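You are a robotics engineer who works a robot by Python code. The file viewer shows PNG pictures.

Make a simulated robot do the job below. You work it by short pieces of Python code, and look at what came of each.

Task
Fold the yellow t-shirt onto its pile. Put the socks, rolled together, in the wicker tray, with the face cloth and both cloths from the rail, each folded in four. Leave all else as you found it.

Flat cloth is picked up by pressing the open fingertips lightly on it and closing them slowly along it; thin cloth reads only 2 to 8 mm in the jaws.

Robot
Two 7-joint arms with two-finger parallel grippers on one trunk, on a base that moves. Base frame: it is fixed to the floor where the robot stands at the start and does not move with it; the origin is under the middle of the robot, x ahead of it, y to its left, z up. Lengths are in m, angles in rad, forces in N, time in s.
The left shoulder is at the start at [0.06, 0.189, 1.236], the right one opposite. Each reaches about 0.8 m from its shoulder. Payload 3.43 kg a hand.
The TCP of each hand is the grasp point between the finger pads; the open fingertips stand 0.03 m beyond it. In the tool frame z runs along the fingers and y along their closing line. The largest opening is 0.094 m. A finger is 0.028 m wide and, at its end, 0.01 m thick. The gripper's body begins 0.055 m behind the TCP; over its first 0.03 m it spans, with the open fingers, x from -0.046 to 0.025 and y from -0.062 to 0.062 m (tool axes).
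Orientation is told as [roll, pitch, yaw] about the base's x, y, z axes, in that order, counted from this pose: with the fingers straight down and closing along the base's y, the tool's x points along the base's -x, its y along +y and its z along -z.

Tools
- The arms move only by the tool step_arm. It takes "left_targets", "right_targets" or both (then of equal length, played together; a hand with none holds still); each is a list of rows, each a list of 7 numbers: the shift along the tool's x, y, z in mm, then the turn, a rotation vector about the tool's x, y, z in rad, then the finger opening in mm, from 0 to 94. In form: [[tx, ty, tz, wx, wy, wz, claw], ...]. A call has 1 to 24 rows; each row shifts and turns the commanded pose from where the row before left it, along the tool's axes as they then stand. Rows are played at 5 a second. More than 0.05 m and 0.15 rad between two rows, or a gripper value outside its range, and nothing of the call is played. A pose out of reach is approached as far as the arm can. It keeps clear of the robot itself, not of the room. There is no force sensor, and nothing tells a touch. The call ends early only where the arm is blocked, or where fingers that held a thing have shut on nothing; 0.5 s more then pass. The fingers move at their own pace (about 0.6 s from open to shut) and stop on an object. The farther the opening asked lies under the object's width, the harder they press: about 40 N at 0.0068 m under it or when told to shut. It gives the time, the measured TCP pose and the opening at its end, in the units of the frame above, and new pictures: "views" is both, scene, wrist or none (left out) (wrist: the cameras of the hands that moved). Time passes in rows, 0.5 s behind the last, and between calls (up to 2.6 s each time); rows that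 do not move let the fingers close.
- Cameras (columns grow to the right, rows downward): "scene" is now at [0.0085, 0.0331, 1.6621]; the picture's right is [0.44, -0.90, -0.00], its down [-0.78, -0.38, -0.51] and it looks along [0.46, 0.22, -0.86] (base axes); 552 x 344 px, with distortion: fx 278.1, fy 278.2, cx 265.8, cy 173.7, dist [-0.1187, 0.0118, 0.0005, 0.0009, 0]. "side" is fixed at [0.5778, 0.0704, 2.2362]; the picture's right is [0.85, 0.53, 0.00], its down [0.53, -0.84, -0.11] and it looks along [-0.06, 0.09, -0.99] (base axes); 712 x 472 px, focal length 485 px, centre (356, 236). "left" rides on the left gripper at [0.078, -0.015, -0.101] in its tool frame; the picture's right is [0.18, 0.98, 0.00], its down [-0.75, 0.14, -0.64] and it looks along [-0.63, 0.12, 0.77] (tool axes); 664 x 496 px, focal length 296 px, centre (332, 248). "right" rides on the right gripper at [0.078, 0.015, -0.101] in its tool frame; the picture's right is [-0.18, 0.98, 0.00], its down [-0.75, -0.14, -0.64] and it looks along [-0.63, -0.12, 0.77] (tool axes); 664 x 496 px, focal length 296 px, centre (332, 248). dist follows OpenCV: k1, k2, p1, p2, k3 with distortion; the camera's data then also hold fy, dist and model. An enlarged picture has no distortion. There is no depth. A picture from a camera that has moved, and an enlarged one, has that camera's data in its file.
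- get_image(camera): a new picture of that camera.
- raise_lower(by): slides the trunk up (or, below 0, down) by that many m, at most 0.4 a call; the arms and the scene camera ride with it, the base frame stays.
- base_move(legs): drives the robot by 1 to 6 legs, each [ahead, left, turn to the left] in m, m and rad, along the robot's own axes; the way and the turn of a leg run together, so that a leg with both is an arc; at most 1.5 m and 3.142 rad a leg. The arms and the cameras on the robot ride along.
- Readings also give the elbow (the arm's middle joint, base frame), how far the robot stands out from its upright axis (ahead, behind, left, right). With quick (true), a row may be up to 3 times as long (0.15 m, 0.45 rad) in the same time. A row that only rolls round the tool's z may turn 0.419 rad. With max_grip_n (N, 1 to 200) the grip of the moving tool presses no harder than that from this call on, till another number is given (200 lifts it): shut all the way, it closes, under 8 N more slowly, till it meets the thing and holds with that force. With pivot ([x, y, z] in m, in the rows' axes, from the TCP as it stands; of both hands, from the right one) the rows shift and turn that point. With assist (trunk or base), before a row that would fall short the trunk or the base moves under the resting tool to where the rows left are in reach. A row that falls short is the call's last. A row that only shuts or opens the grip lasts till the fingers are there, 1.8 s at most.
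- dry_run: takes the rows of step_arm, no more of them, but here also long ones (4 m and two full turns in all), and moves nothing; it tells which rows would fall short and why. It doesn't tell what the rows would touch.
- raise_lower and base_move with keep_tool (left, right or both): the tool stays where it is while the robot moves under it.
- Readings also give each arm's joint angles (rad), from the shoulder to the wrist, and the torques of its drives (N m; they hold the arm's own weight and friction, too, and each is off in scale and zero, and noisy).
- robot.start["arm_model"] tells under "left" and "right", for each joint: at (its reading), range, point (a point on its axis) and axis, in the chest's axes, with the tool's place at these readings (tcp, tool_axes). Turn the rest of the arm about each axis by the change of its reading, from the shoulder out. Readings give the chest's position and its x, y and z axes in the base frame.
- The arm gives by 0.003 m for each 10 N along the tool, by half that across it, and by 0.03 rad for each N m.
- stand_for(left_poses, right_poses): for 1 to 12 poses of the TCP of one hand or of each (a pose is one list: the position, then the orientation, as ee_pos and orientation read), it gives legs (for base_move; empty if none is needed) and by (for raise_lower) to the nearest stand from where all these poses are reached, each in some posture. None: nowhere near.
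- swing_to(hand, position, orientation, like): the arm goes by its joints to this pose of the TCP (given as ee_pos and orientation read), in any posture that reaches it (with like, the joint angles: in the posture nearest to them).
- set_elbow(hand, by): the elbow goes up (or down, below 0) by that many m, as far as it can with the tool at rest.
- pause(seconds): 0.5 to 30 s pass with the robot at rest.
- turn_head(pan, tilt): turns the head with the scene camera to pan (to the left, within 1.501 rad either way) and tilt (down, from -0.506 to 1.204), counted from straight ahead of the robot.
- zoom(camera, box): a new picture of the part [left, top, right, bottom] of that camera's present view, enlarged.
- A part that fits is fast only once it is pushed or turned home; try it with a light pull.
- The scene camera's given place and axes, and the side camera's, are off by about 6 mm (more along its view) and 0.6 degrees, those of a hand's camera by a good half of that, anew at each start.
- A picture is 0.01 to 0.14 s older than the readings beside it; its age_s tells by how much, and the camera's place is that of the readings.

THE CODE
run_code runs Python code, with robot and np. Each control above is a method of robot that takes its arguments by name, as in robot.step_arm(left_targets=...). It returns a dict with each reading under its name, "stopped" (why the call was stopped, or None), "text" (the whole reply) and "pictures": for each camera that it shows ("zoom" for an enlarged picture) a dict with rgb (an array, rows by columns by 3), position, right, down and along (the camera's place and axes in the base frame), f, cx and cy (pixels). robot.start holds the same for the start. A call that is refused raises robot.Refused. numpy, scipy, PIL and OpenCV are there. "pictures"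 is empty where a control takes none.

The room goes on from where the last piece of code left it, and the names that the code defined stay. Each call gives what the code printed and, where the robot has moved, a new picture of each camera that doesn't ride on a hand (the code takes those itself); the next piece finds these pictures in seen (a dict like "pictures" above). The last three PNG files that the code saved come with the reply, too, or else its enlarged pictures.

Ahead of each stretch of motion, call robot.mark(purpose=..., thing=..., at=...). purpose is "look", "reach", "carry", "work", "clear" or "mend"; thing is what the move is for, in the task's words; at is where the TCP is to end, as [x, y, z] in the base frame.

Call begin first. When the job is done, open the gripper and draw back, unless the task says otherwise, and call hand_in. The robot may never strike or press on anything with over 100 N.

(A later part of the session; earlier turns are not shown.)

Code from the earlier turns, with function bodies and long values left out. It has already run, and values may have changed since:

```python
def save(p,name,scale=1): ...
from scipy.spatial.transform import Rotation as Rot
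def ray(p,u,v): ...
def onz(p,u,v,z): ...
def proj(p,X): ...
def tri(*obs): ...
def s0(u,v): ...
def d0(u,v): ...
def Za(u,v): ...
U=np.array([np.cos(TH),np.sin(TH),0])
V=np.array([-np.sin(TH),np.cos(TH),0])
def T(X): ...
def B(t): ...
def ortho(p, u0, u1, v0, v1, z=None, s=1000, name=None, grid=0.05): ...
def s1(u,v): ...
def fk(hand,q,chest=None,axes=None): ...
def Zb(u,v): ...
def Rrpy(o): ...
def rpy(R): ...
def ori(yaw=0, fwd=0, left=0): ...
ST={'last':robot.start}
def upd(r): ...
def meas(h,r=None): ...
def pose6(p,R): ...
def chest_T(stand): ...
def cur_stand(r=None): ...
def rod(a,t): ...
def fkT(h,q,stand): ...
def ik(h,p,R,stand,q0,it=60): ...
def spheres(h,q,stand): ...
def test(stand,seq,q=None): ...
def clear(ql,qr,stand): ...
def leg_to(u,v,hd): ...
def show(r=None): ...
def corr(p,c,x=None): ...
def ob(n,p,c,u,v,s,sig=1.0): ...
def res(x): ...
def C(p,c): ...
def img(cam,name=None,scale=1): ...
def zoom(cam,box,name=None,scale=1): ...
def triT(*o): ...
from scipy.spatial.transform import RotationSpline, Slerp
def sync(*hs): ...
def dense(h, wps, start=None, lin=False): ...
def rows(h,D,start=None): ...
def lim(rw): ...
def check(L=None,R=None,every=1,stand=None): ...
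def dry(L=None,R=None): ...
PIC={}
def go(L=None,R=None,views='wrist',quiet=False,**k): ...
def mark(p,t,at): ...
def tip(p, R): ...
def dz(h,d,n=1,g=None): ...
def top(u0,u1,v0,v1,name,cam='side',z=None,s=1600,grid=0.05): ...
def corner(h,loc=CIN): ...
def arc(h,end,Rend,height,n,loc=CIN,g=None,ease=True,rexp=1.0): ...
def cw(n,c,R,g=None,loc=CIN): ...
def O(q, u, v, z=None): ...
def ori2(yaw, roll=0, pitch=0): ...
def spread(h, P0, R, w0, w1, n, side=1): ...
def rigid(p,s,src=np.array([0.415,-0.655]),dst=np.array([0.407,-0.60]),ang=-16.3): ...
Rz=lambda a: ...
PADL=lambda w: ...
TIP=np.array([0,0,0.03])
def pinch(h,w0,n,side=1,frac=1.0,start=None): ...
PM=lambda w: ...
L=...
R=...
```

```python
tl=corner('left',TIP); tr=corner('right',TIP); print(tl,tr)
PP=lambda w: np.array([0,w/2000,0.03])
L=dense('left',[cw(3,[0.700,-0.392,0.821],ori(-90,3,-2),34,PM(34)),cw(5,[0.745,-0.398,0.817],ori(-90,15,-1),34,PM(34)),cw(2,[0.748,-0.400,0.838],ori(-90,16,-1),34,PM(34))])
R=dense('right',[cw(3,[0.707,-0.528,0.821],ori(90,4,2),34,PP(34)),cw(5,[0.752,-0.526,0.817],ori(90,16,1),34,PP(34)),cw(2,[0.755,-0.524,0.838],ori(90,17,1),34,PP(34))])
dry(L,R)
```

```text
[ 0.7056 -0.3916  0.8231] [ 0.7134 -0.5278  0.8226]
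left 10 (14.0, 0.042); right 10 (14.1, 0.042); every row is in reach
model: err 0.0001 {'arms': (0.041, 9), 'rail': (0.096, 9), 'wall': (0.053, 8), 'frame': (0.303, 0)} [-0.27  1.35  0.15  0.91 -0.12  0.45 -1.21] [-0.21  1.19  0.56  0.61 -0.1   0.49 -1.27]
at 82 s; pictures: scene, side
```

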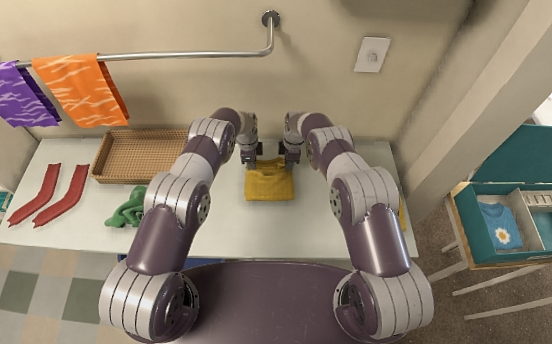

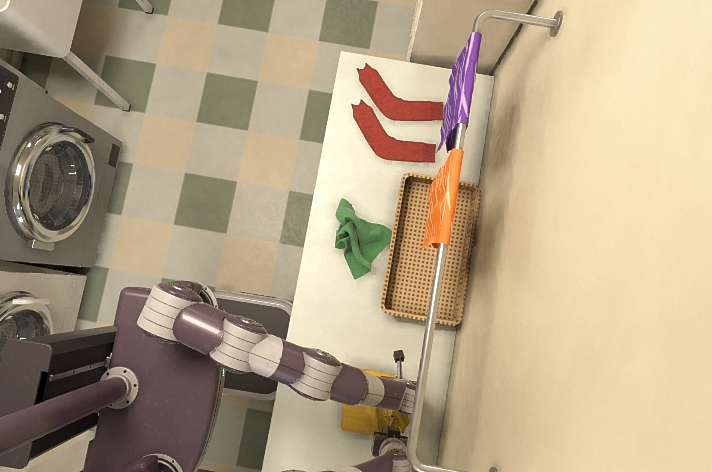

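```python
r=go(L,R)
save(PIC['left'],'l.png',1.2); save(PIC['right'],'r.png',1.2); zoom('scene',[215,125,335,235],'z1.png',1.5); 
```

```text
left at [ 0.7553 -0.3994  0.8727] err mm [-0.8  0.   1.2] rot [-0.002  0.003 -0.001] grip 0.0338 q [-0.272, 1.335, 0.162, 0.925, -0.119, 0.447, -1.213] tau [0.46, -18.82, -10.06, -4.75, 0.04, -0.27, -0.03]
right at [ 0.7616 -0.5241  0.8719] err mm [-0.9  0.5  0.2] rot [ 0.001 -0.003  0.   ] grip 0.034 q [-0.208, 1.175, 0.567, 0.627, -0.105, 0.478, -1.265] tau [0.0, -16.03, -9.32, -4.36, 0.0, -0.26, -0.02]
t 84.3 chest z 1.2375
at 84 s; pictures: scene, side, l.png, r.png, z1.png
```

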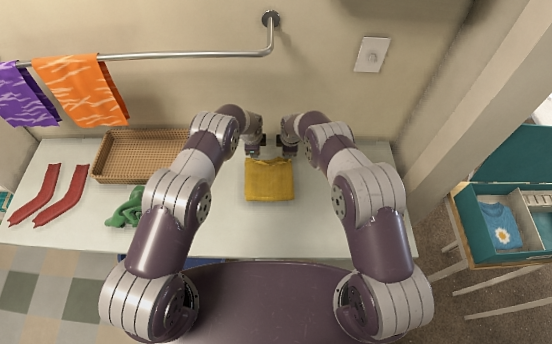

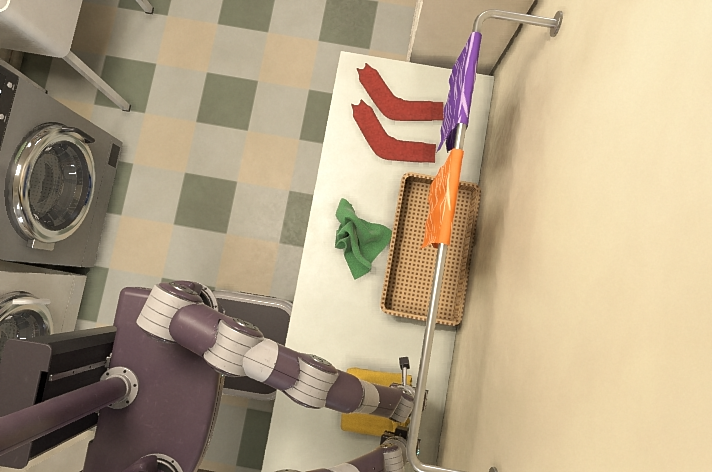

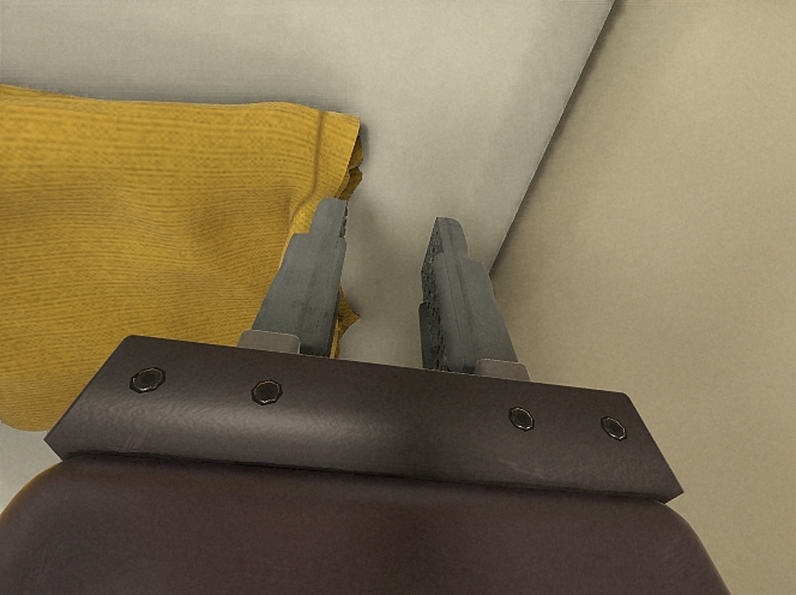

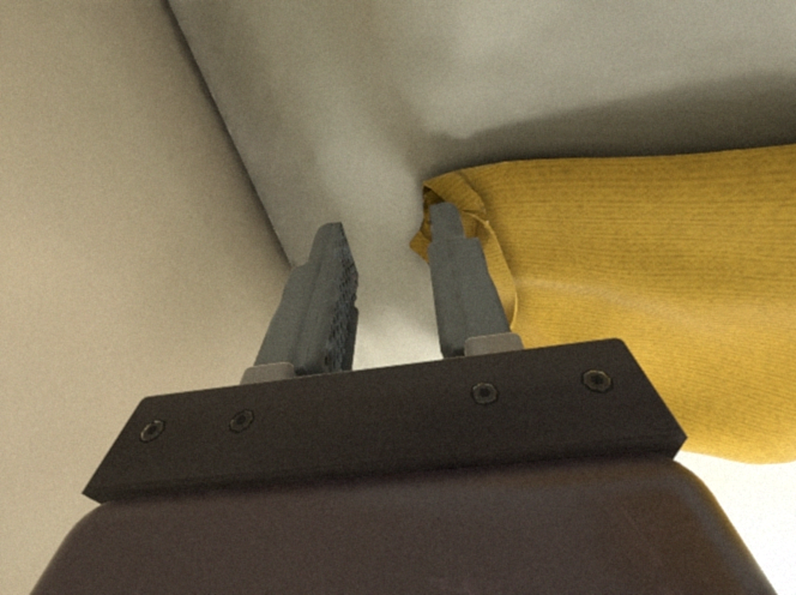

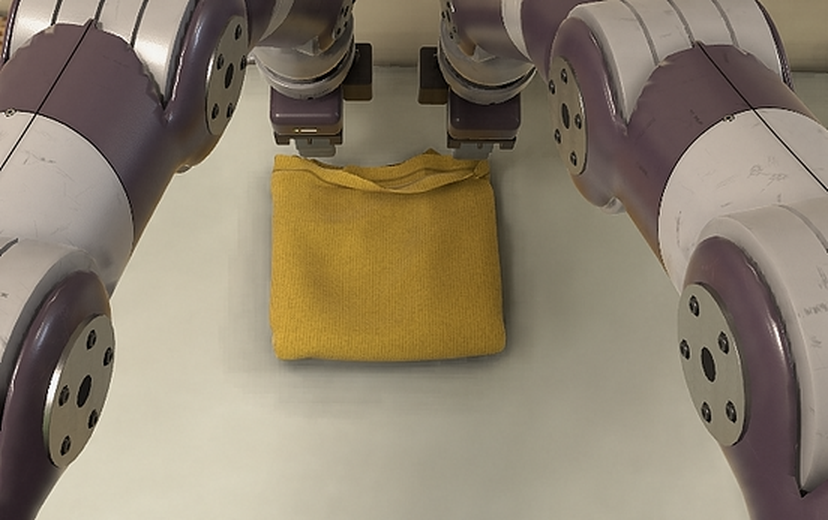

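```python
qs=top(0.5,0.82,-0.62,-0.30,'o1.png',z=0.815,s=2000); q2=top(0.5,0.82,-0.62,-0.30,'o2.png',cam='scene',z=0.815,s=2000)
_cl=clear
def chest_clear(h,q,stand):
    s=spheres(h,q,stand)[6:]; c,Cm=chest_T(stand); X=(s[:,:3]-c)@Cm
    front=0.19-1.4*X[:,1]**2
    dx=np.clip(X[:,0]-front,0,9); dy=np.clip(abs(X[:,1])-0.26,0,9); dzz=np.clip(X[:,2]+0.10,0,9)+np.clip(-0.26-X[:,2],0,9)
    return float((np.sqrt(dx**2+dy**2+dzz**2)-s[:,3]).min())
def test1(h,stand,seq,q=None,n=4):
    q=np.array(ST['last'][h+'_joint angles']) if q is None else q; prev=None
    for p,R in seq:
        p=np.array(p,float)
        if prev is None: prev=(fkT(h,q,stand)[0][-1],fkT(h,q,stand)[2])
        sl=Slerp([0,1],Rot.from_matrix([prev[1],R])); em=0; cm=9
        for t in np.linspace(0,1,n+1)[1:]:
            q,e=ik(h,prev[0]+(p-prev[0])*t,sl(t).as_matrix(),stand,q); em=max(em,e); cm=min(cm,chest_clear(h,q,stand))
        prev=(p,R); s=spheres(h,q,stand)
        fr=(np.hypot(np.clip(0.62-s[:,0],0,9),np.clip(s[:,1]+0.95,0,9))-s[:,3]).min()
        print(p.round(3),'err',round(e,3),round(em,3),'chest',round(cm,3),'frame',round(fr,3),q.round(2))
    return q
for st in [(-0.08,-0.55,0,1.236),(-0.10,-0.47,0,1.236)]:
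    print(st)
    test1('right',st,[([0.3,-0.5,0.9],ori(90,20,0)),(tip([0.33,-0.46,0.82],ori(90,65,0)),ori(90,65,0)),(tip([0.375,-0.46,0.81],ori(90,65,0)),ori(90,65,0)),(tip([0.45,-0.48,1.0],ori(90,10,0)),ori(90,10,0)),(tip([0.48,-0.65,1.03],ori(0,10,0)),ori(0,10,0)),(tip([0.55,-0.80,1.03],ori(-90,25,0)),ori(-90,25,0)),(tip([0.655,-0.837,1.0],ori(-90,40,0)),ori(-90,40,0)),(tip([0.49,-0.837,0.845],ori(-90,70,0)),ori(-90,70,0)),(tip([0.43,-0.837,0.85],ori(-90,70,0)),ori(-90,70,0))])
```

```text
(-0.08, -0.55, 0, 1.236)
[ 0.3 -0.5  0.9] err 0.0 0.0 chest 0.055 frame 0.492 [-0.76  0.27  1.57  0.79 -0.78  0.34 -0.09]
[ 0.303 -0.46   0.833] err 0.017 0.017 chest -0.05 frame 0.55 [-1.08  1.04  1.63  0.06 -1.84  0.93  1.13]
[ 0.348 -0.46   0.823] err 0.002 0.012 chest -0.056 frame 0.524 [-0.99  1.17  1.48  0.06 -1.92  0.93  1.13]
[ 0.445 -0.48   1.03 ] err 0.0 0.0 chest -0.0 frame 0.41 [-0.54  0.82  0.31  1.14 -0.14  0.72 -0.93]
[ 0.475 -0.65   1.06 ] err 0.0 0.0 chest 0.195 frame 0.266 [-0.19  0.63  0.38  1.3  -0.05  0.66  0.23]
[ 0.537 -0.8    1.057] err 0.0 0.0 chest 0.224 frame 0.126 [0.13 0.69 0.39 1.26 0.14 0.38 1.32]
[ 0.636 -0.837  1.023] err 0.0 0.0 chest 0.198 frame 0.07 [0.18 1.03 0.35 0.84 0.47 0.26 0.97]
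[ 0.462 -0.837  0.855] err 0.0 0.0 chest 0.066 frame 0.165 [ 0.32  0.99  1.61  0.2   2.75  0.91 -1.44]
[ 0.402 -0.837  0.86 ] err 0.038 0.038 chest 0.068 frame 0.191 [ 0.39  0.83  1.63  0.46  2.69  0.93 -1.46]
(-0.1, -0.47, 0, 1.236)
[ 0.3 -0.5  0.9] err 0.0 0.0 chest 0.077 frame 0.492 [-0.53  0.16  1.63  0.93 -0.98  0.21 -0.1 ]
[ 0.303 -0.46   0.833] err 0.03 0.03 chest -0.035 frame 0.552 [-0.86  0.89  1.63  0.42 -2.16  0.93  1.37]
[ 0.348 -0.46   0.823] err 0.004 0.024 chest -0.039 frame 0.524 [-0.77  1.04  1.63  0.18 -2.24  0.93  1.32]
[ 0.445 -0.48   1.03 ] err 0.0 0.0 chest 0.036 frame 0.41 [-0.38  1.02 -0.22  1.58 -0.11  0.6  -1.1 ]
[ 0.475 -0.65   1.06 ] err 0.0 0.0 chest 0.208 frame 0.266 [-0.02  0.96 -0.23  1.61 -0.01  0.63  0.02]
[ 0.537 -0.8    1.057] err 0.0 0.0 chest 0.231 frame 0.126 [ 0.28  1.09 -0.25  1.43  0.26  0.47  1.09]
[ 0.636 -0.837  1.023] err 0.0 0.0 chest 0.199 frame 0.07 [ 0.31  1.49 -0.3   0.87  0.47  0.45  0.9 ]
[ 0.462 -0.837  0.855] err 0.052 0.052 chest 0.197 frame 0.134 [ 0.51  1.77 -0.42  1.61  2.55  0.93 -1.45]
[ 0.402 -0.837  0.86 ] err 0.083 0.083 chest 0.202 frame 0.171 [ 0.6   1.67 -0.42  1.82  2.46  0.93 -1.49]
at 84 s; pictures: o1.png, o2.png
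```

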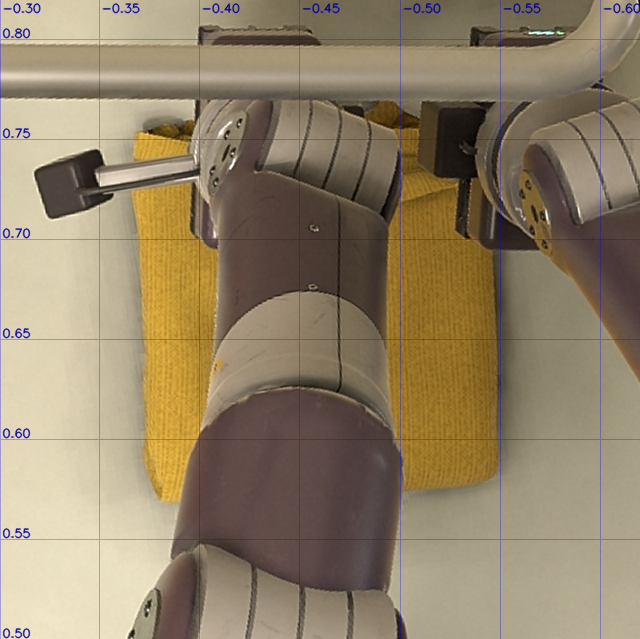

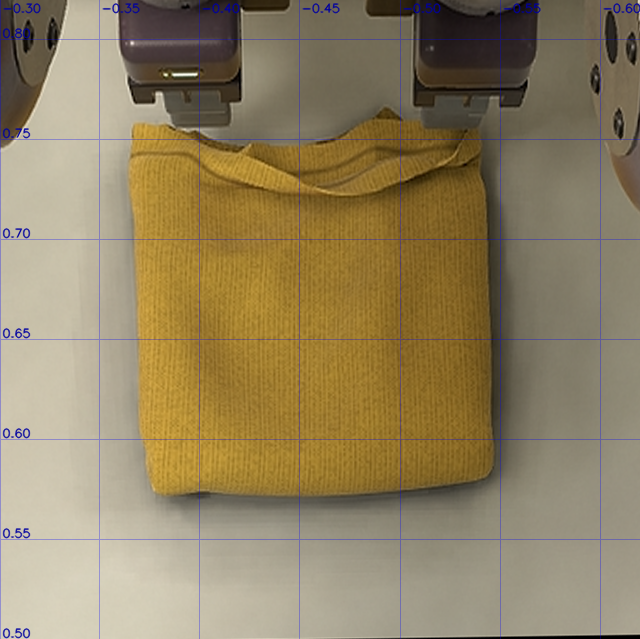

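```python
st=(-0.11,-0.45,0,1.236); vp=-0.635
q=test1('right',(0.139,-0.45,0,1.236),[([0.633,-0.459,0.836],ori(0)),([0.407,vp,0.836],ori(0)),([0.42,vp,0.89],ori(20))])
q=test1('right',st,[([0.24,vp,0.90],ori(50,25,0)),(tip([0.325,vp,0.825],ori(90,62,0)),ori(90,62,0)),(tip([0.378,vp,0.812],ori(90,65,0)),ori(90,65,0)),(tip([0.41,vp,0.90],ori(90,40,0)),ori(90,40,0)),(tip([0.43,vp,1.0],ori(90,10,0)),ori(90,10,0)),(tip([0.38,vp,1.03],ori(0,5,0)),ori(0,5,0)),(tip([0.38,vp,1.03],ori(-90,5,0)),ori(-90,5,0))],q=q,n=8)
st=(0.0,-0.648,0,1.236)
q=test1('right',st,[(tip([0.49,-0.837,1.03],ori(-90,5,0)),ori(-90,5,0)),(tip([0.655,-0.837,1.0],ori(-90,25,0)),ori(-90,25,0)),(tip([0.56,-0.837,0.96],ori(-90,45,0)),ori(-90,45,0)),(tip([0.49,-0.837,0.845],ori(-90,70,0)),ori(-90,70,0)),(tip([0.43,-0.837,0.85],ori(-90,70,0)),ori(-90,70,0))],q=q,n=8)
```

```text
[ 0.633 -0.459  0.836] err 0.0 0.0 chest 0.103 frame 0.367 [-0.39  1.07  0.74  0.7  -0.    0.63  0.39]
[ 0.407 -0.635  0.836] err 0.0 0.0 chest 0.018 frame 0.307 [-0.02  0.35  1.46  1.42  0.   -0.09  0.02]
[ 0.42  -0.635  0.89 ] err 0.0 0.0 chest 0.015 frame 0.299 [-0.02  0.15  1.39  1.59 -0.04  0.02 -0.29]
[ 0.24  -0.635  0.9  ] err 0.019 0.019 chest 0.04 frame 0.451 [-0.11 -0.03  1.63  1.45 -2.83  0.34  2.08]
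[ 0.299 -0.635  0.839] err 0.069 0.069 chest 0.04 frame 0.415 [-0.2   0.65  1.63  0.87 -2.83  0.93  1.51]
[ 0.351 -0.635  0.825] err 0.051 0.067 chest 0.027 frame 0.387 [-0.17  0.91  1.63  0.48 -2.83  0.93  1.48]
[ 0.391 -0.635  0.923] err 0.016 0.042 chest 0.045 frame 0.364 [-0.06  0.21  1.63  0.9  -2.83  0.28  1.32]
[ 0.425 -0.635  1.03 ] err 0.034 0.034 chest 0.144 frame 0.297 [ 0.04  0.86 -0.11  1.86 -2.83 -0.34  1.24]
[ 0.377 -0.635  1.06 ] err 0.041 0.043 chest 0.207 frame 0.334 [ 0.05  0.72 -0.11  2.01 -2.83 -0.41  2.81]
[ 0.377 -0.635  1.06 ] err 0.0 0.294 chest 0.205 frame 0.337 [-0.01  0.83 -0.31  2.   -0.    0.53  1.58]
[ 0.487 -0.837  1.06 ] err 0.0 0.0 chest 0.247 frame 0.11 [-0.    0.83 -0.31  2.   -0.    0.53  1.57]
[ 0.642 -0.837  1.027] err 0.0 0.0 chest 0.21 frame 0.07 [-0.    1.16 -0.35  1.56 -0.    0.33  1.57]
[ 0.539 -0.837  0.981] err 0.0 0.0 chest 0.21 frame 0.112 [-0.    1.03 -0.14  2.18  0.   -0.71  1.57]
[ 0.462 -0.837  0.855] err 0.0 0.0 chest 0.097 frame 0.165 [-0.    1.6   0.09  1.96  0.   -1.73  1.57]
[ 0.402 -0.837  0.86 ] err 0.0 0.0 chest 0.041 frame 0.212 [-0.    1.63  0.18  2.06  0.   -1.95  1.57]
at 84 s; pictures: none, as the robot has not moved
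```

```python
mark('carry','yellow t-shirt',[0.407,-0.635,0.836])
L=dense('left',[(4,[0.70,-0.33,0.92],ori(-66,12,0),40),(9,[0.50,-0.22,0.97],ori(-10,0,0),44),(3,None,ori(0),None)])
R=dense('right',[(4,[0.725,-0.515,0.885],ori(62,12,0),50),(8,[0.640,-0.464,0.872],ori(3,1,0),94),(2,[0.634,-0.459,0.846],ori(0),94),(2,[0.634,-0.459,0.8345],ori(0),94)])
dry(L,R); r=go(L,R)
save(PIC['right'],'r.png',1.2); zoom('scene',[215,135,335,245],'z1.png',1.5); 
```

```text
left 16 (34.6, 0.111); right 16 (14.9, 0.131); every row is in reach
model: err 0.0001 {'arms': (0.049, 0), 'rail': (0.084, 3), 'wall': (0.059, 0), 'frame': (0.315, 0)} [ 0.13  0.46  0.56  1.94  0.    0.18 -0.14] [-0.38  1.08  0.72  0.73 -0.    0.61  0.4 ]
left at [ 0.499  -0.2194  0.9702] err mm [-1.   0.6  0.2] rot [-0.002  0.002 -0.004] grip 0.0428 q [0.126, 0.461, 0.555, 1.948, 0.009, 0.178, -0.15] tau [-0.17, -11.97, -6.85, -1.61, -0.07, -0.06, 0.06]
right at [ 0.6344 -0.4573  0.8383] err mm [0.4 1.7 3.8] rot [-0.002  0.    -0.001] grip 0.094 q [-0.384, 1.08, 0.707, 0.749, -0.003, 0.606, 0.4] tau [-0.35, -11.68, -5.8, -2.11, 0.03, -0.14, 0.03]
t 88.4 chest z 1.2397
at 88 s; pictures: scene, side, r.png, z1.png
```

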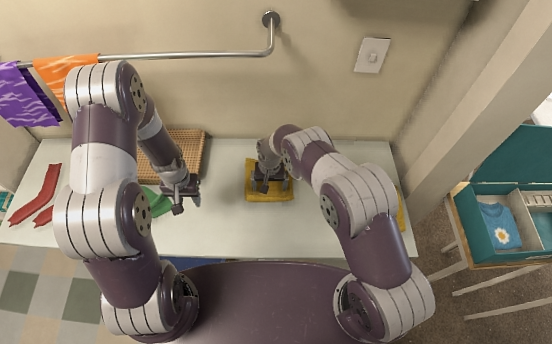

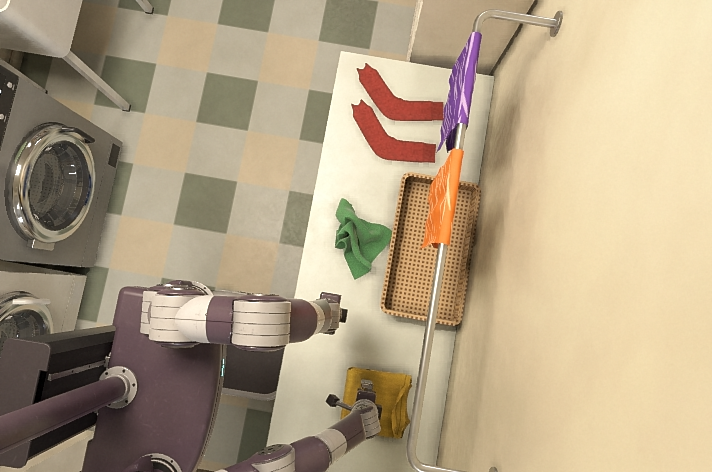

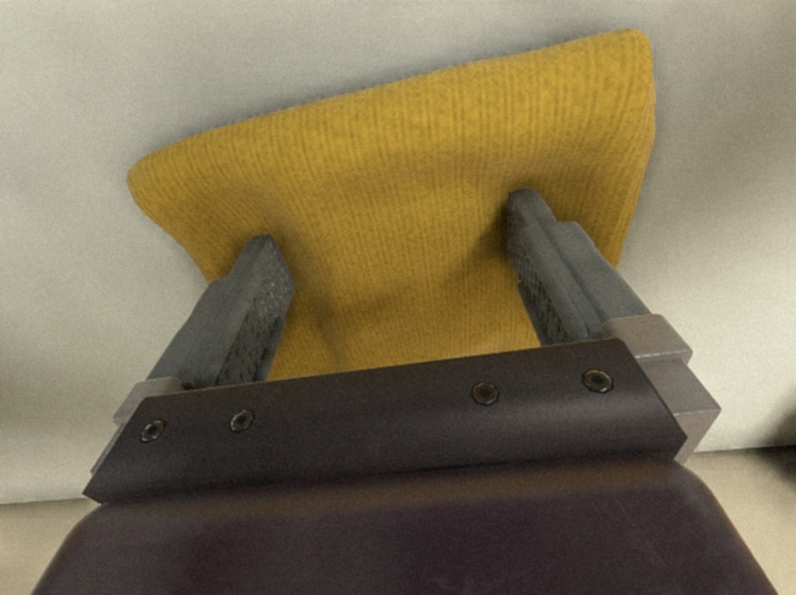

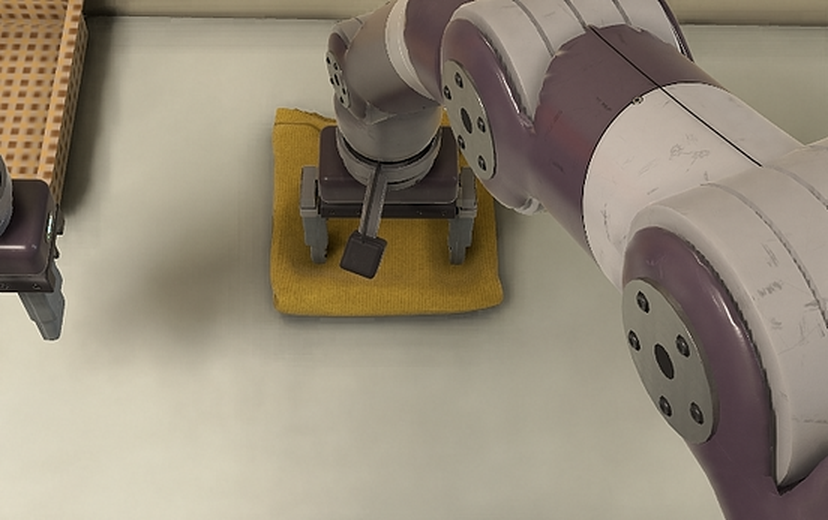

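```python
R=dense('right',[(1,[0.627,-0.464,0.836],None,None),(4,[0.535,-0.535,0.836],None,None),(5,[0.422,-0.622,0.836],None,None),(2,[0.409,-0.632,0.836],None,None),(3,[0.409,-0.634,0.88],ori(10),80)])
dry(None,R)
```

```text
right 15 (34.4, 0.058); every row is in reach
model: err 0.0002 {'arms': (0.156, 0), 'rail': (0.145, 0), 'wall': (0.196, 0), 'frame': (0.302, 11)} [ 0.13  0.46  0.56  1.95  0.01  0.18 -0.15] [-0.01  0.24  1.35  1.63  0.01 -0.07 -0.16]
at 88 s; pictures: scene, side
```

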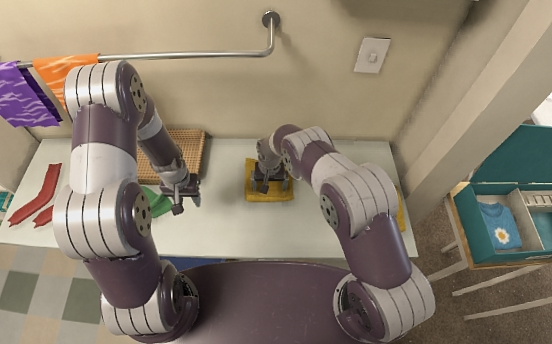

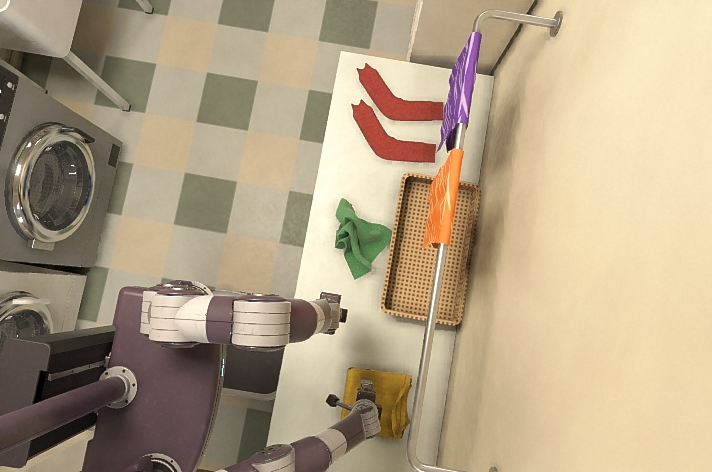

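```python
r=go(None,R)
save(PIC['right'],'r.png',1.2); ortho(PIC['right'],0.30,0.60,-0.78,-0.48,z=0.815,s=2000,name='o1.png');
```

```text
right at [ 0.4084 -0.6333  0.8798] err mm [-0.6  0.7 -0.2] rot [ 0.002 -0.002  0.002] grip 0.0791 q [-0.016, 0.297, 1.283, 1.681, -0.014, -0.122, -0.136] tau [-0.41, -8.02, -4.85, 0.35, 0.02, -0.02, 0.04]
t 91.9 chest z 1.2422
at 92 s; pictures: scene, side, r.png, o1.png
```

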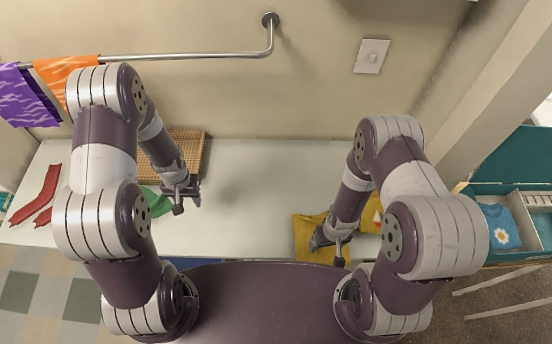

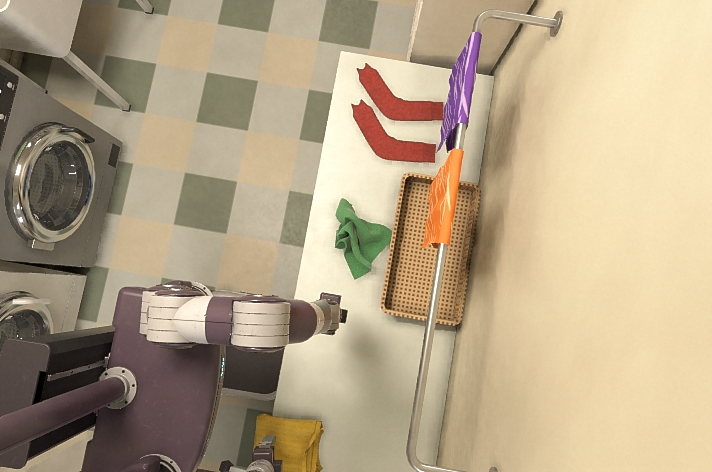

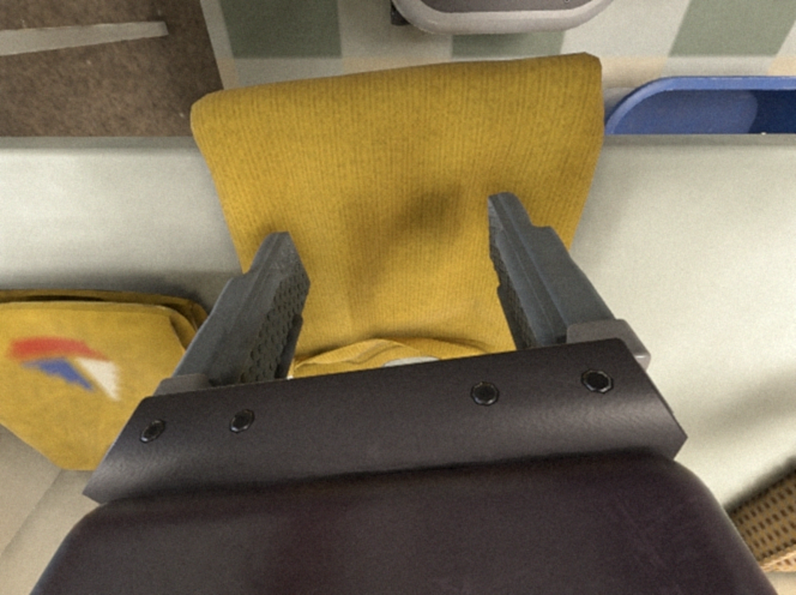

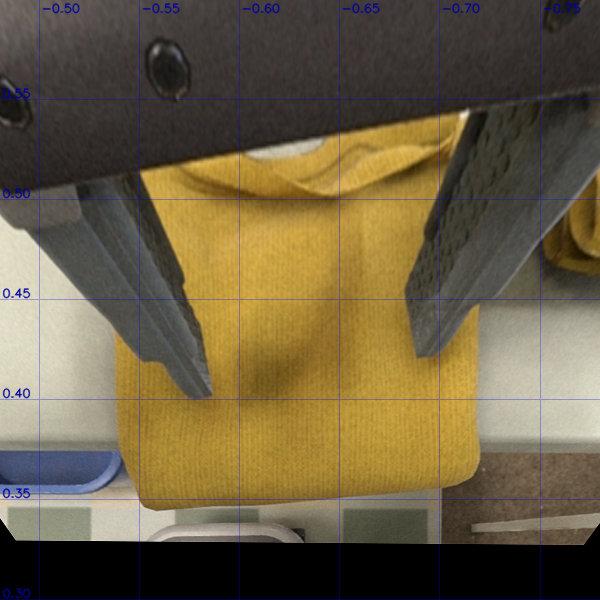

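```python
mark('reach','yellow t-shirt',[0.35,-0.632,0.823])
lg=leg_to(-0.11,-0.443,0); print(lg)
r=upd(robot.base_move(legs=[lg])); show(); sync()
Rg=ori(90,65,0); vp=-0.631
R=dense('right',[(6,[0.215,vp,0.885],ori(48,24,0),66),(8,tip([0.318,vp,0.828],Rg),Rg,56)])
dry(None,R)
```

```text
[-0.24784169364172962, 0.006636848663612098, -0.014424631850980196]
t 94.2 stopped None stand [-0.1074 -0.4461  0.0004  1.2424]
left [ 0.2564 -0.2205  0.9707] z [-0.002 -0.002 -1.   ] y [ 0.018  1.    -0.002] grip 0.0428 q [0.124, 0.447, 0.595, 1.92, 0.009, 0.182, -0.148] tau [-0.36, -10.82, -7.27, -1.96, 0.0, 0.07, 0.05]
right [ 0.1592 -0.6322  0.8808] z [ 0.002  0.002 -1.   ] y [-0.162  0.987  0.002] grip 0.0791 q [-0.014, 0.293, 1.283, 1.684, -0.012, -0.122, -0.136] tau [-0.24, -7.16, -5.48, -0.21, -0.06, 0.09, 0.04]
right 14 (13.0, 0.132); every row is in reach
model: err 0.0001 {'arms': (0.24, 1), 'rail': (0.419, 0), 'wall': (0.544, 13), 'frame': (0.431, 13)} [ 0.12  0.45  0.6   1.92  0.01  0.18 -0.15] [-0.03  0.88  1.6   0.93  0.03 -1.41 -1.56]
at 94 s; pictures: scene, side
```

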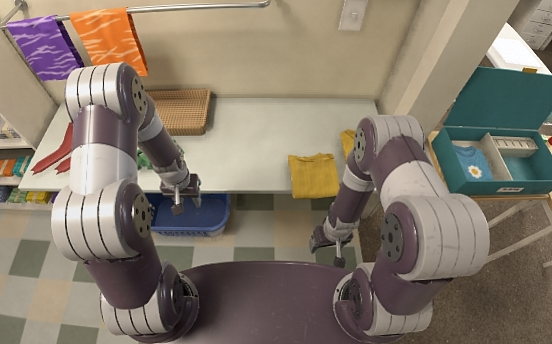

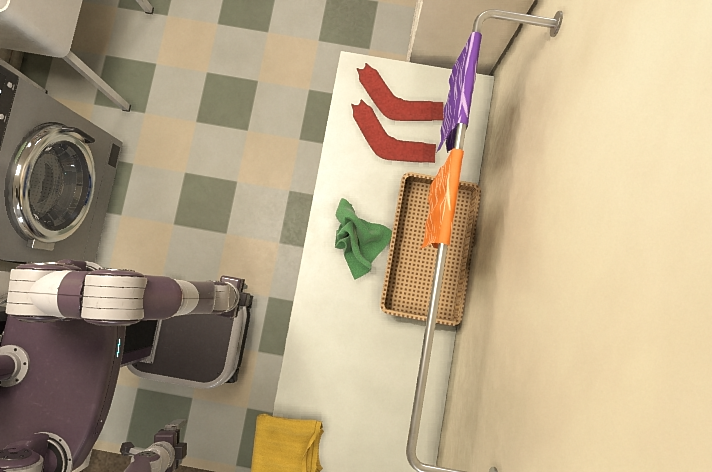

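```python
r=go(None,R)
zr=zoom('right',[60,60,600,400],'z1.png',1.5); zs=zoom('scene',[265,135,375,225],'z2.png',1.5)
```

```text
right at [ 0.292  -0.6316  0.8405] err mm [ 1.2 -0.6 -0.2] rot [-0.002  0.003 -0.   ] grip 0.0571 q [-0.028, 0.925, 1.412, 1.171, 0.024, -1.497, -1.562] tau [-0.73, -9.34, -2.17, 0.34, 0.07, -1.02, 0.04]
t 97.4 chest z 1.2326
at 97 s; pictures: scene, side, z1.png, z2.png
```

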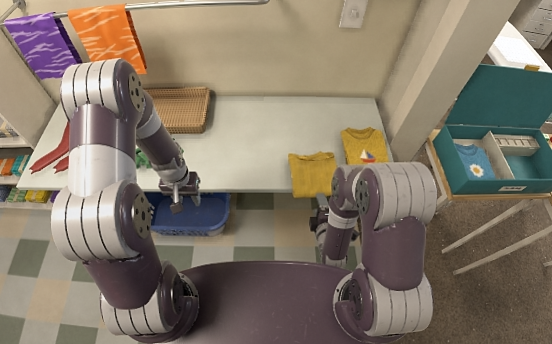

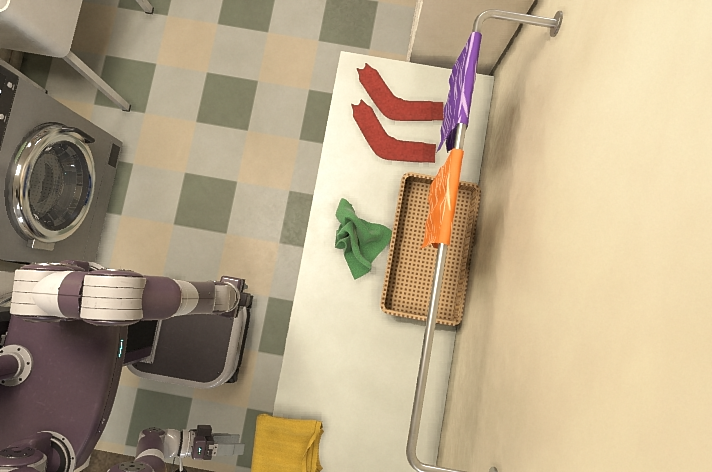

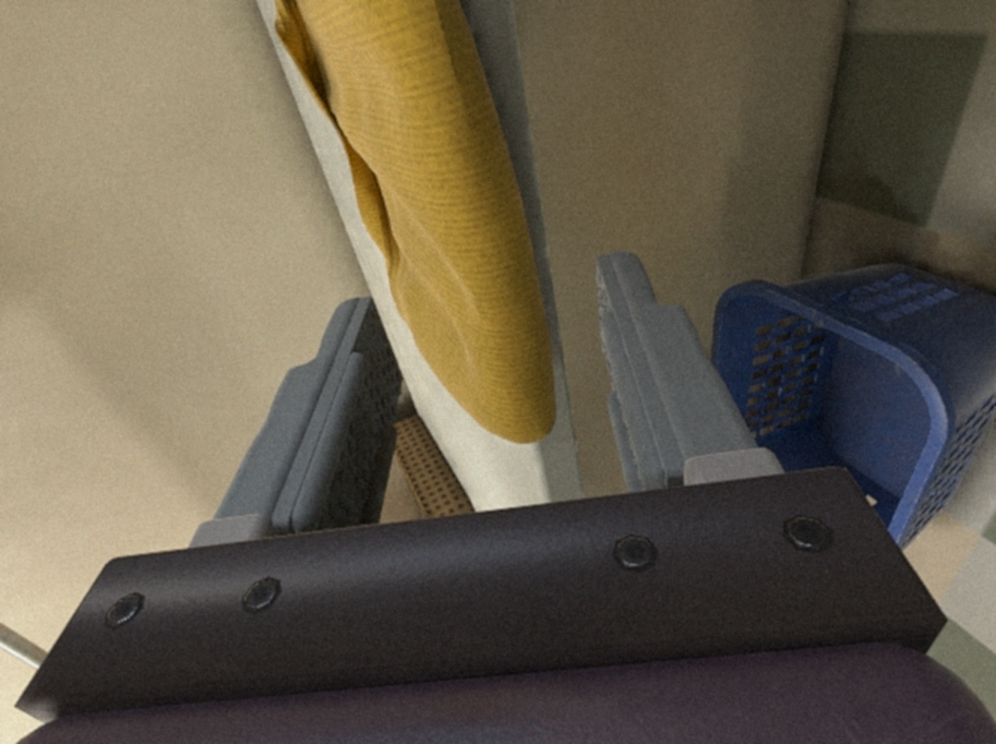

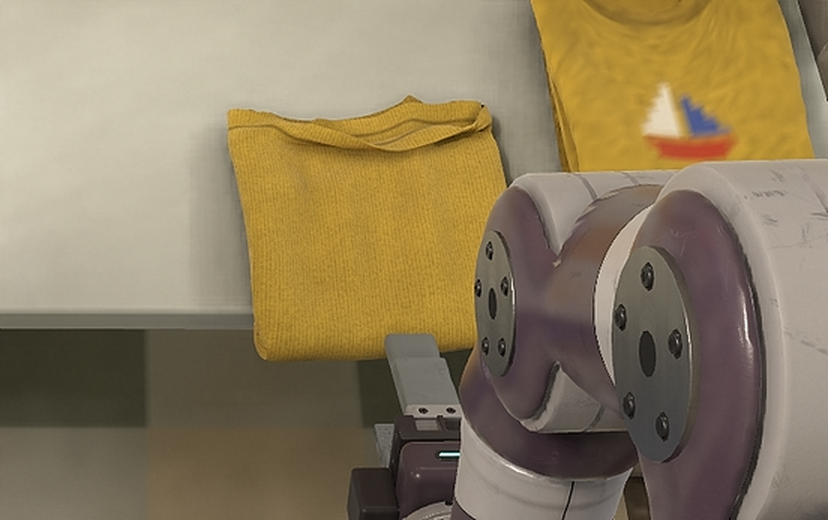

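```python
def onu(p,px,py,u):
    o,d=ray(p,px,py); o=T(o); d=np.array([d@U,d@V,d[2]]); return o+d*(u-o[0])/d[0]
def onv(p,px,py,v):
    o,d=ray(p,px,py); o=T(o); d=np.array([d@U,d@V,d[2]]); return o+d*(v-o[1])/d[1]
for n,(a,b),u in [('fold low',(508,150),0.356),('fold low',(535,270),0.354),('fold low',(555,400),0.352),('top',(345,140),0.42),('top',(410,330),0.42),('table top edge',(547,480),0.381),('table low edge',(577,470),0.381),('table low edge',(535,150),0.381)]:
    print(n,onu(zr,a/1.5,b/1.5,u))
```

```text
fold low [ 0.356  -0.6626  0.7981]
fold low [ 0.354  -0.6228  0.7962]
fold low [ 0.352  -0.5655  0.7973]
top [ 0.42   -0.6662  0.8348]
top [ 0.42   -0.5824  0.8346]
table top edge [ 0.381  -0.4894  0.7963]
table low edge [ 0.381  -0.4858  0.7779]
table low edge [ 0.381  -0.6528  0.777 ]
at 97 s; pictures: none, as the robot has not moved
```

```python
R=dense('right',[cw(2,[0.343,vp,0.812],Rg,56,TIP),cw(3,[0.382,vp,0.811],Rg,56,TIP)])
R+=dense('right',[cw(4,[0.374,vp,0.803],Rg,0,TIP),(1,None,None,0)],start=R[-1][:2],lin=True)
R=R[:5]+[(p,Rm,float(g)) for (p,Rm,_),g in zip(R[5:],[42,28,14,0,0])]
dry(None,R); r=go(None,R)
zr=zoom('right',[60,60,600,400],'z1.png',1.3); zs=zoom('scene',[265,135,375,225],'z2.png',1.5)
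Rf=ori(-90,5,0)
R2=dense('right',[cw(3,[0.382,vp,0.845],ori(90,56,0),0,TIP),cw(4,[0.41,vp,0.92],ori(90,33,0),0,TIP),cw(5,[0.445,vp,1.01],ori(90,8,0),0,TIP),cw(2,[0.45,vp,1.03],ori(90,4,0),0,TIP)])
dry(None,R2)
```

```text
right 10 (16.3, 0.0); every row is in reach
model: err 0.0002 {'arms': (0.258, 0), 'rail': (0.417, 0), 'wall': (0.48, 4), 'frame': (0.388, 4)} [ 0.12  0.44  0.54  1.96  0.01  0.19 -0.15] [-0.02  1.07  1.27  1.01  0.02 -1.34 -1.57]
right at [ 0.349  -0.6312  0.8173] err mm [ 2.2 -0.2  1.6] rot [ 0.002 -0.005 -0.   ] grip 0.0076 q [-0.021, 1.065, 1.269, 1.012, 0.017, -1.344, -1.564] tau [-0.51, -7.64, -1.46, 0.56, -0.04, 0.03, 0.0]
t 99.6 chest z 1.2327
right 14 (24.3, 0.1); every row is in reach
model: err 0.0001 {'arms': (0.24, 8), 'rail': (0.27, 13), 'wall': (0.35, 13), 'frame': (0.276, 13)} [ 0.12  0.44  0.54  1.96  0.01  0.2  -0.15] [-0.01  0.64  0.41  1.21 -0.    0.81 -1.56]
at 100 s; pictures: scene, side, z1.png, z2.png
```

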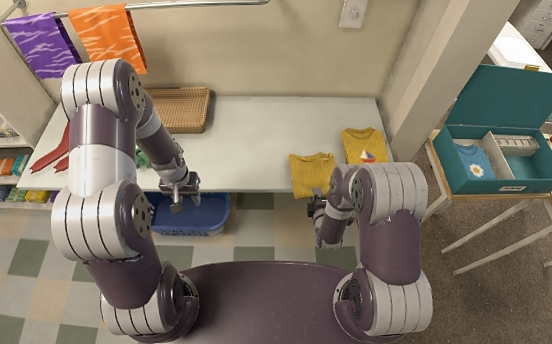

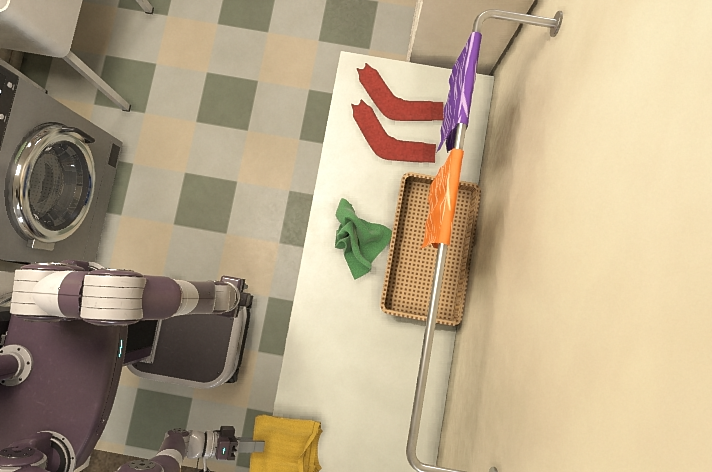

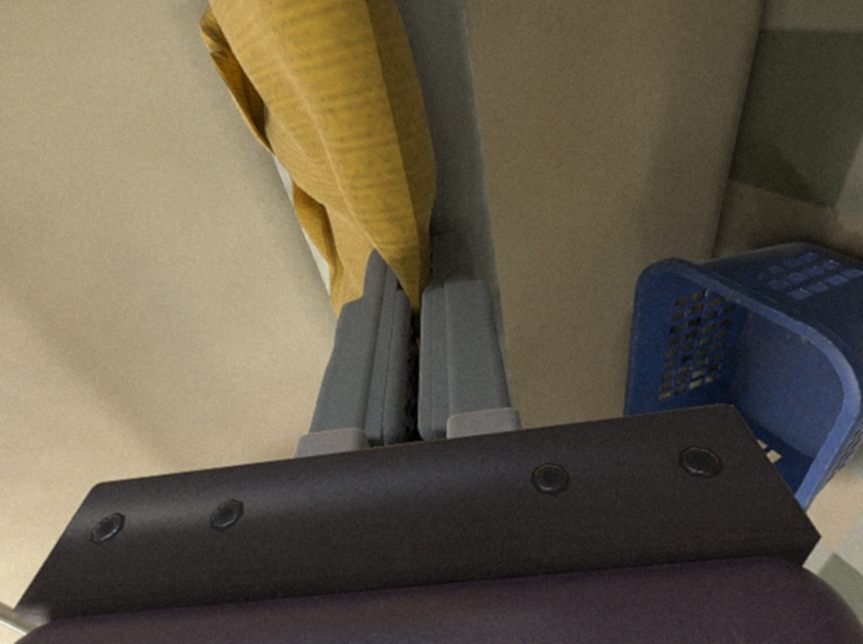

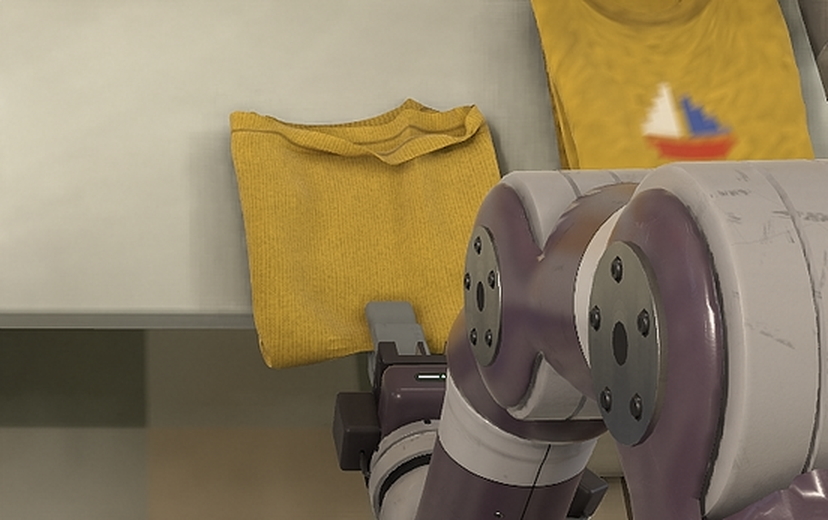

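```python
mark('carry','yellow t-shirt',[0.462,-0.837,0.856])
r=go(None,R2)
save(PIC['right'],'r.png',1.2); save(img('left'),'l.png',1.2); zs=zoom('scene',[255,85,405,225],'z2.png',1.5)
```

```text
right at [ 0.4484 -0.6318  1.0596] err mm [ 0.5 -0.8 -0.3] rot [-0.004 -0.001  0.003] grip 0.0071 q [-0.01, 0.656, 0.372, 1.248, -0.005, 0.791, -1.562] tau [-0.14, -14.79, -9.24, -4.05, 0.0, -0.07, -0.01]
t 103.9 chest z 1.2363
at 105 s; pictures: scene, side, r.png, l.png, z2.png
```

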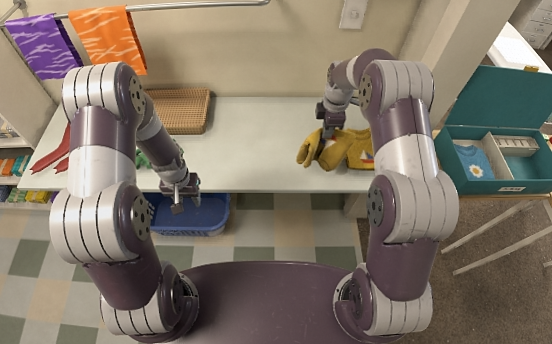

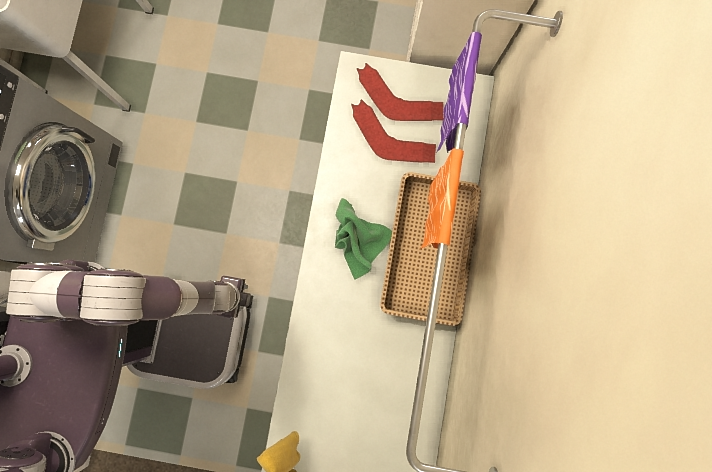

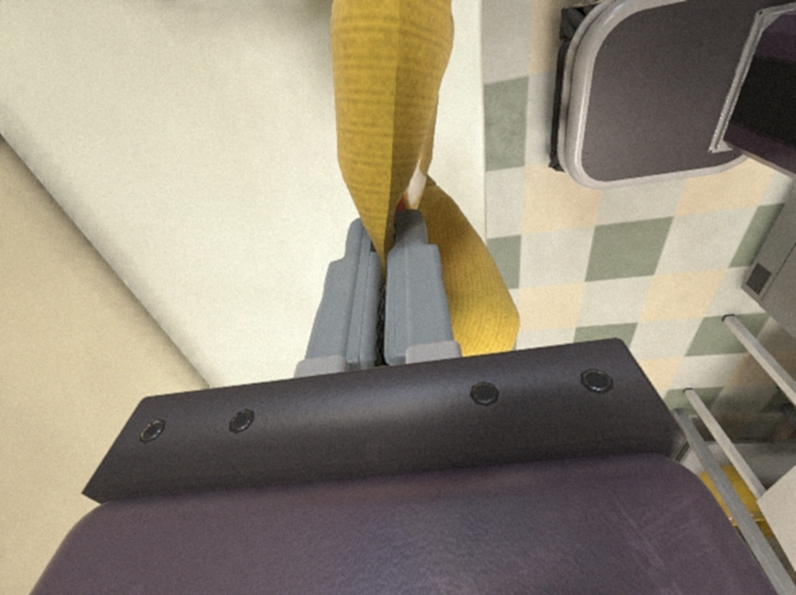

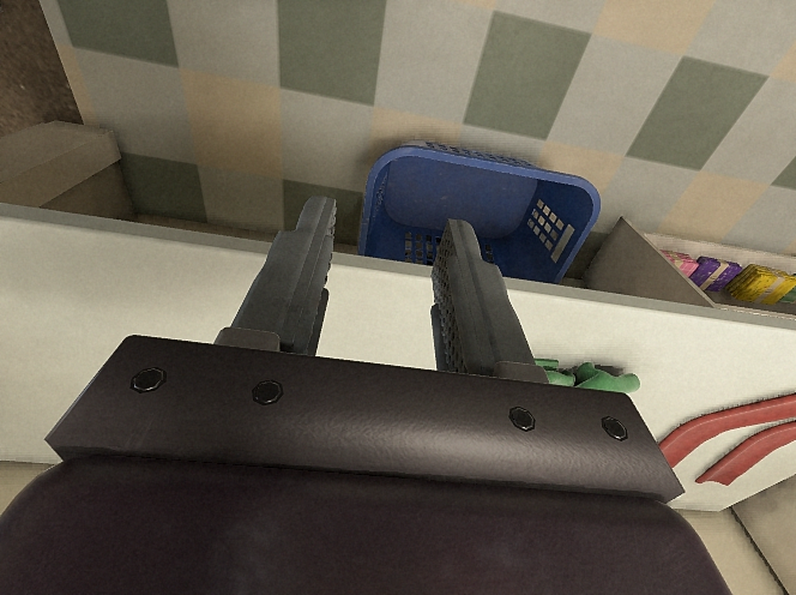

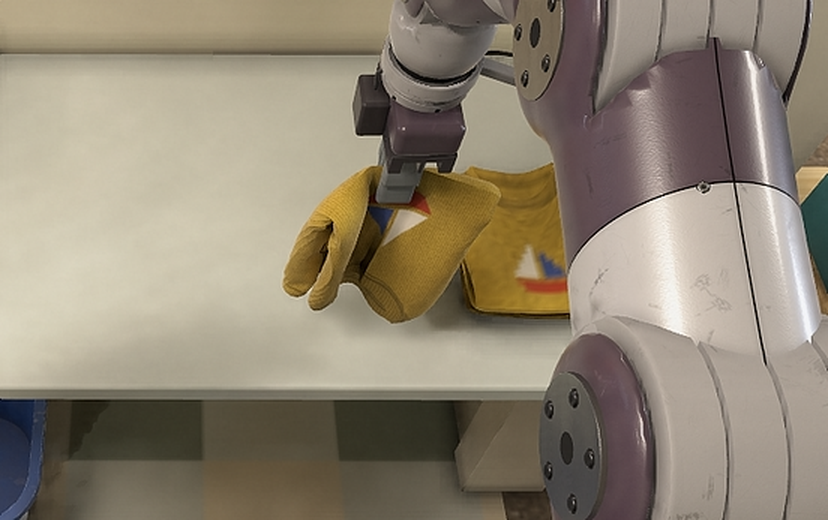

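```python
zs=zoom('scene',[285,110,365,180],'z2.png',1.5); zoom('side',[235,405,335,472],'z1.png',1.2);
```

```text
at 106 s; pictures: z2.png, z1.png
```

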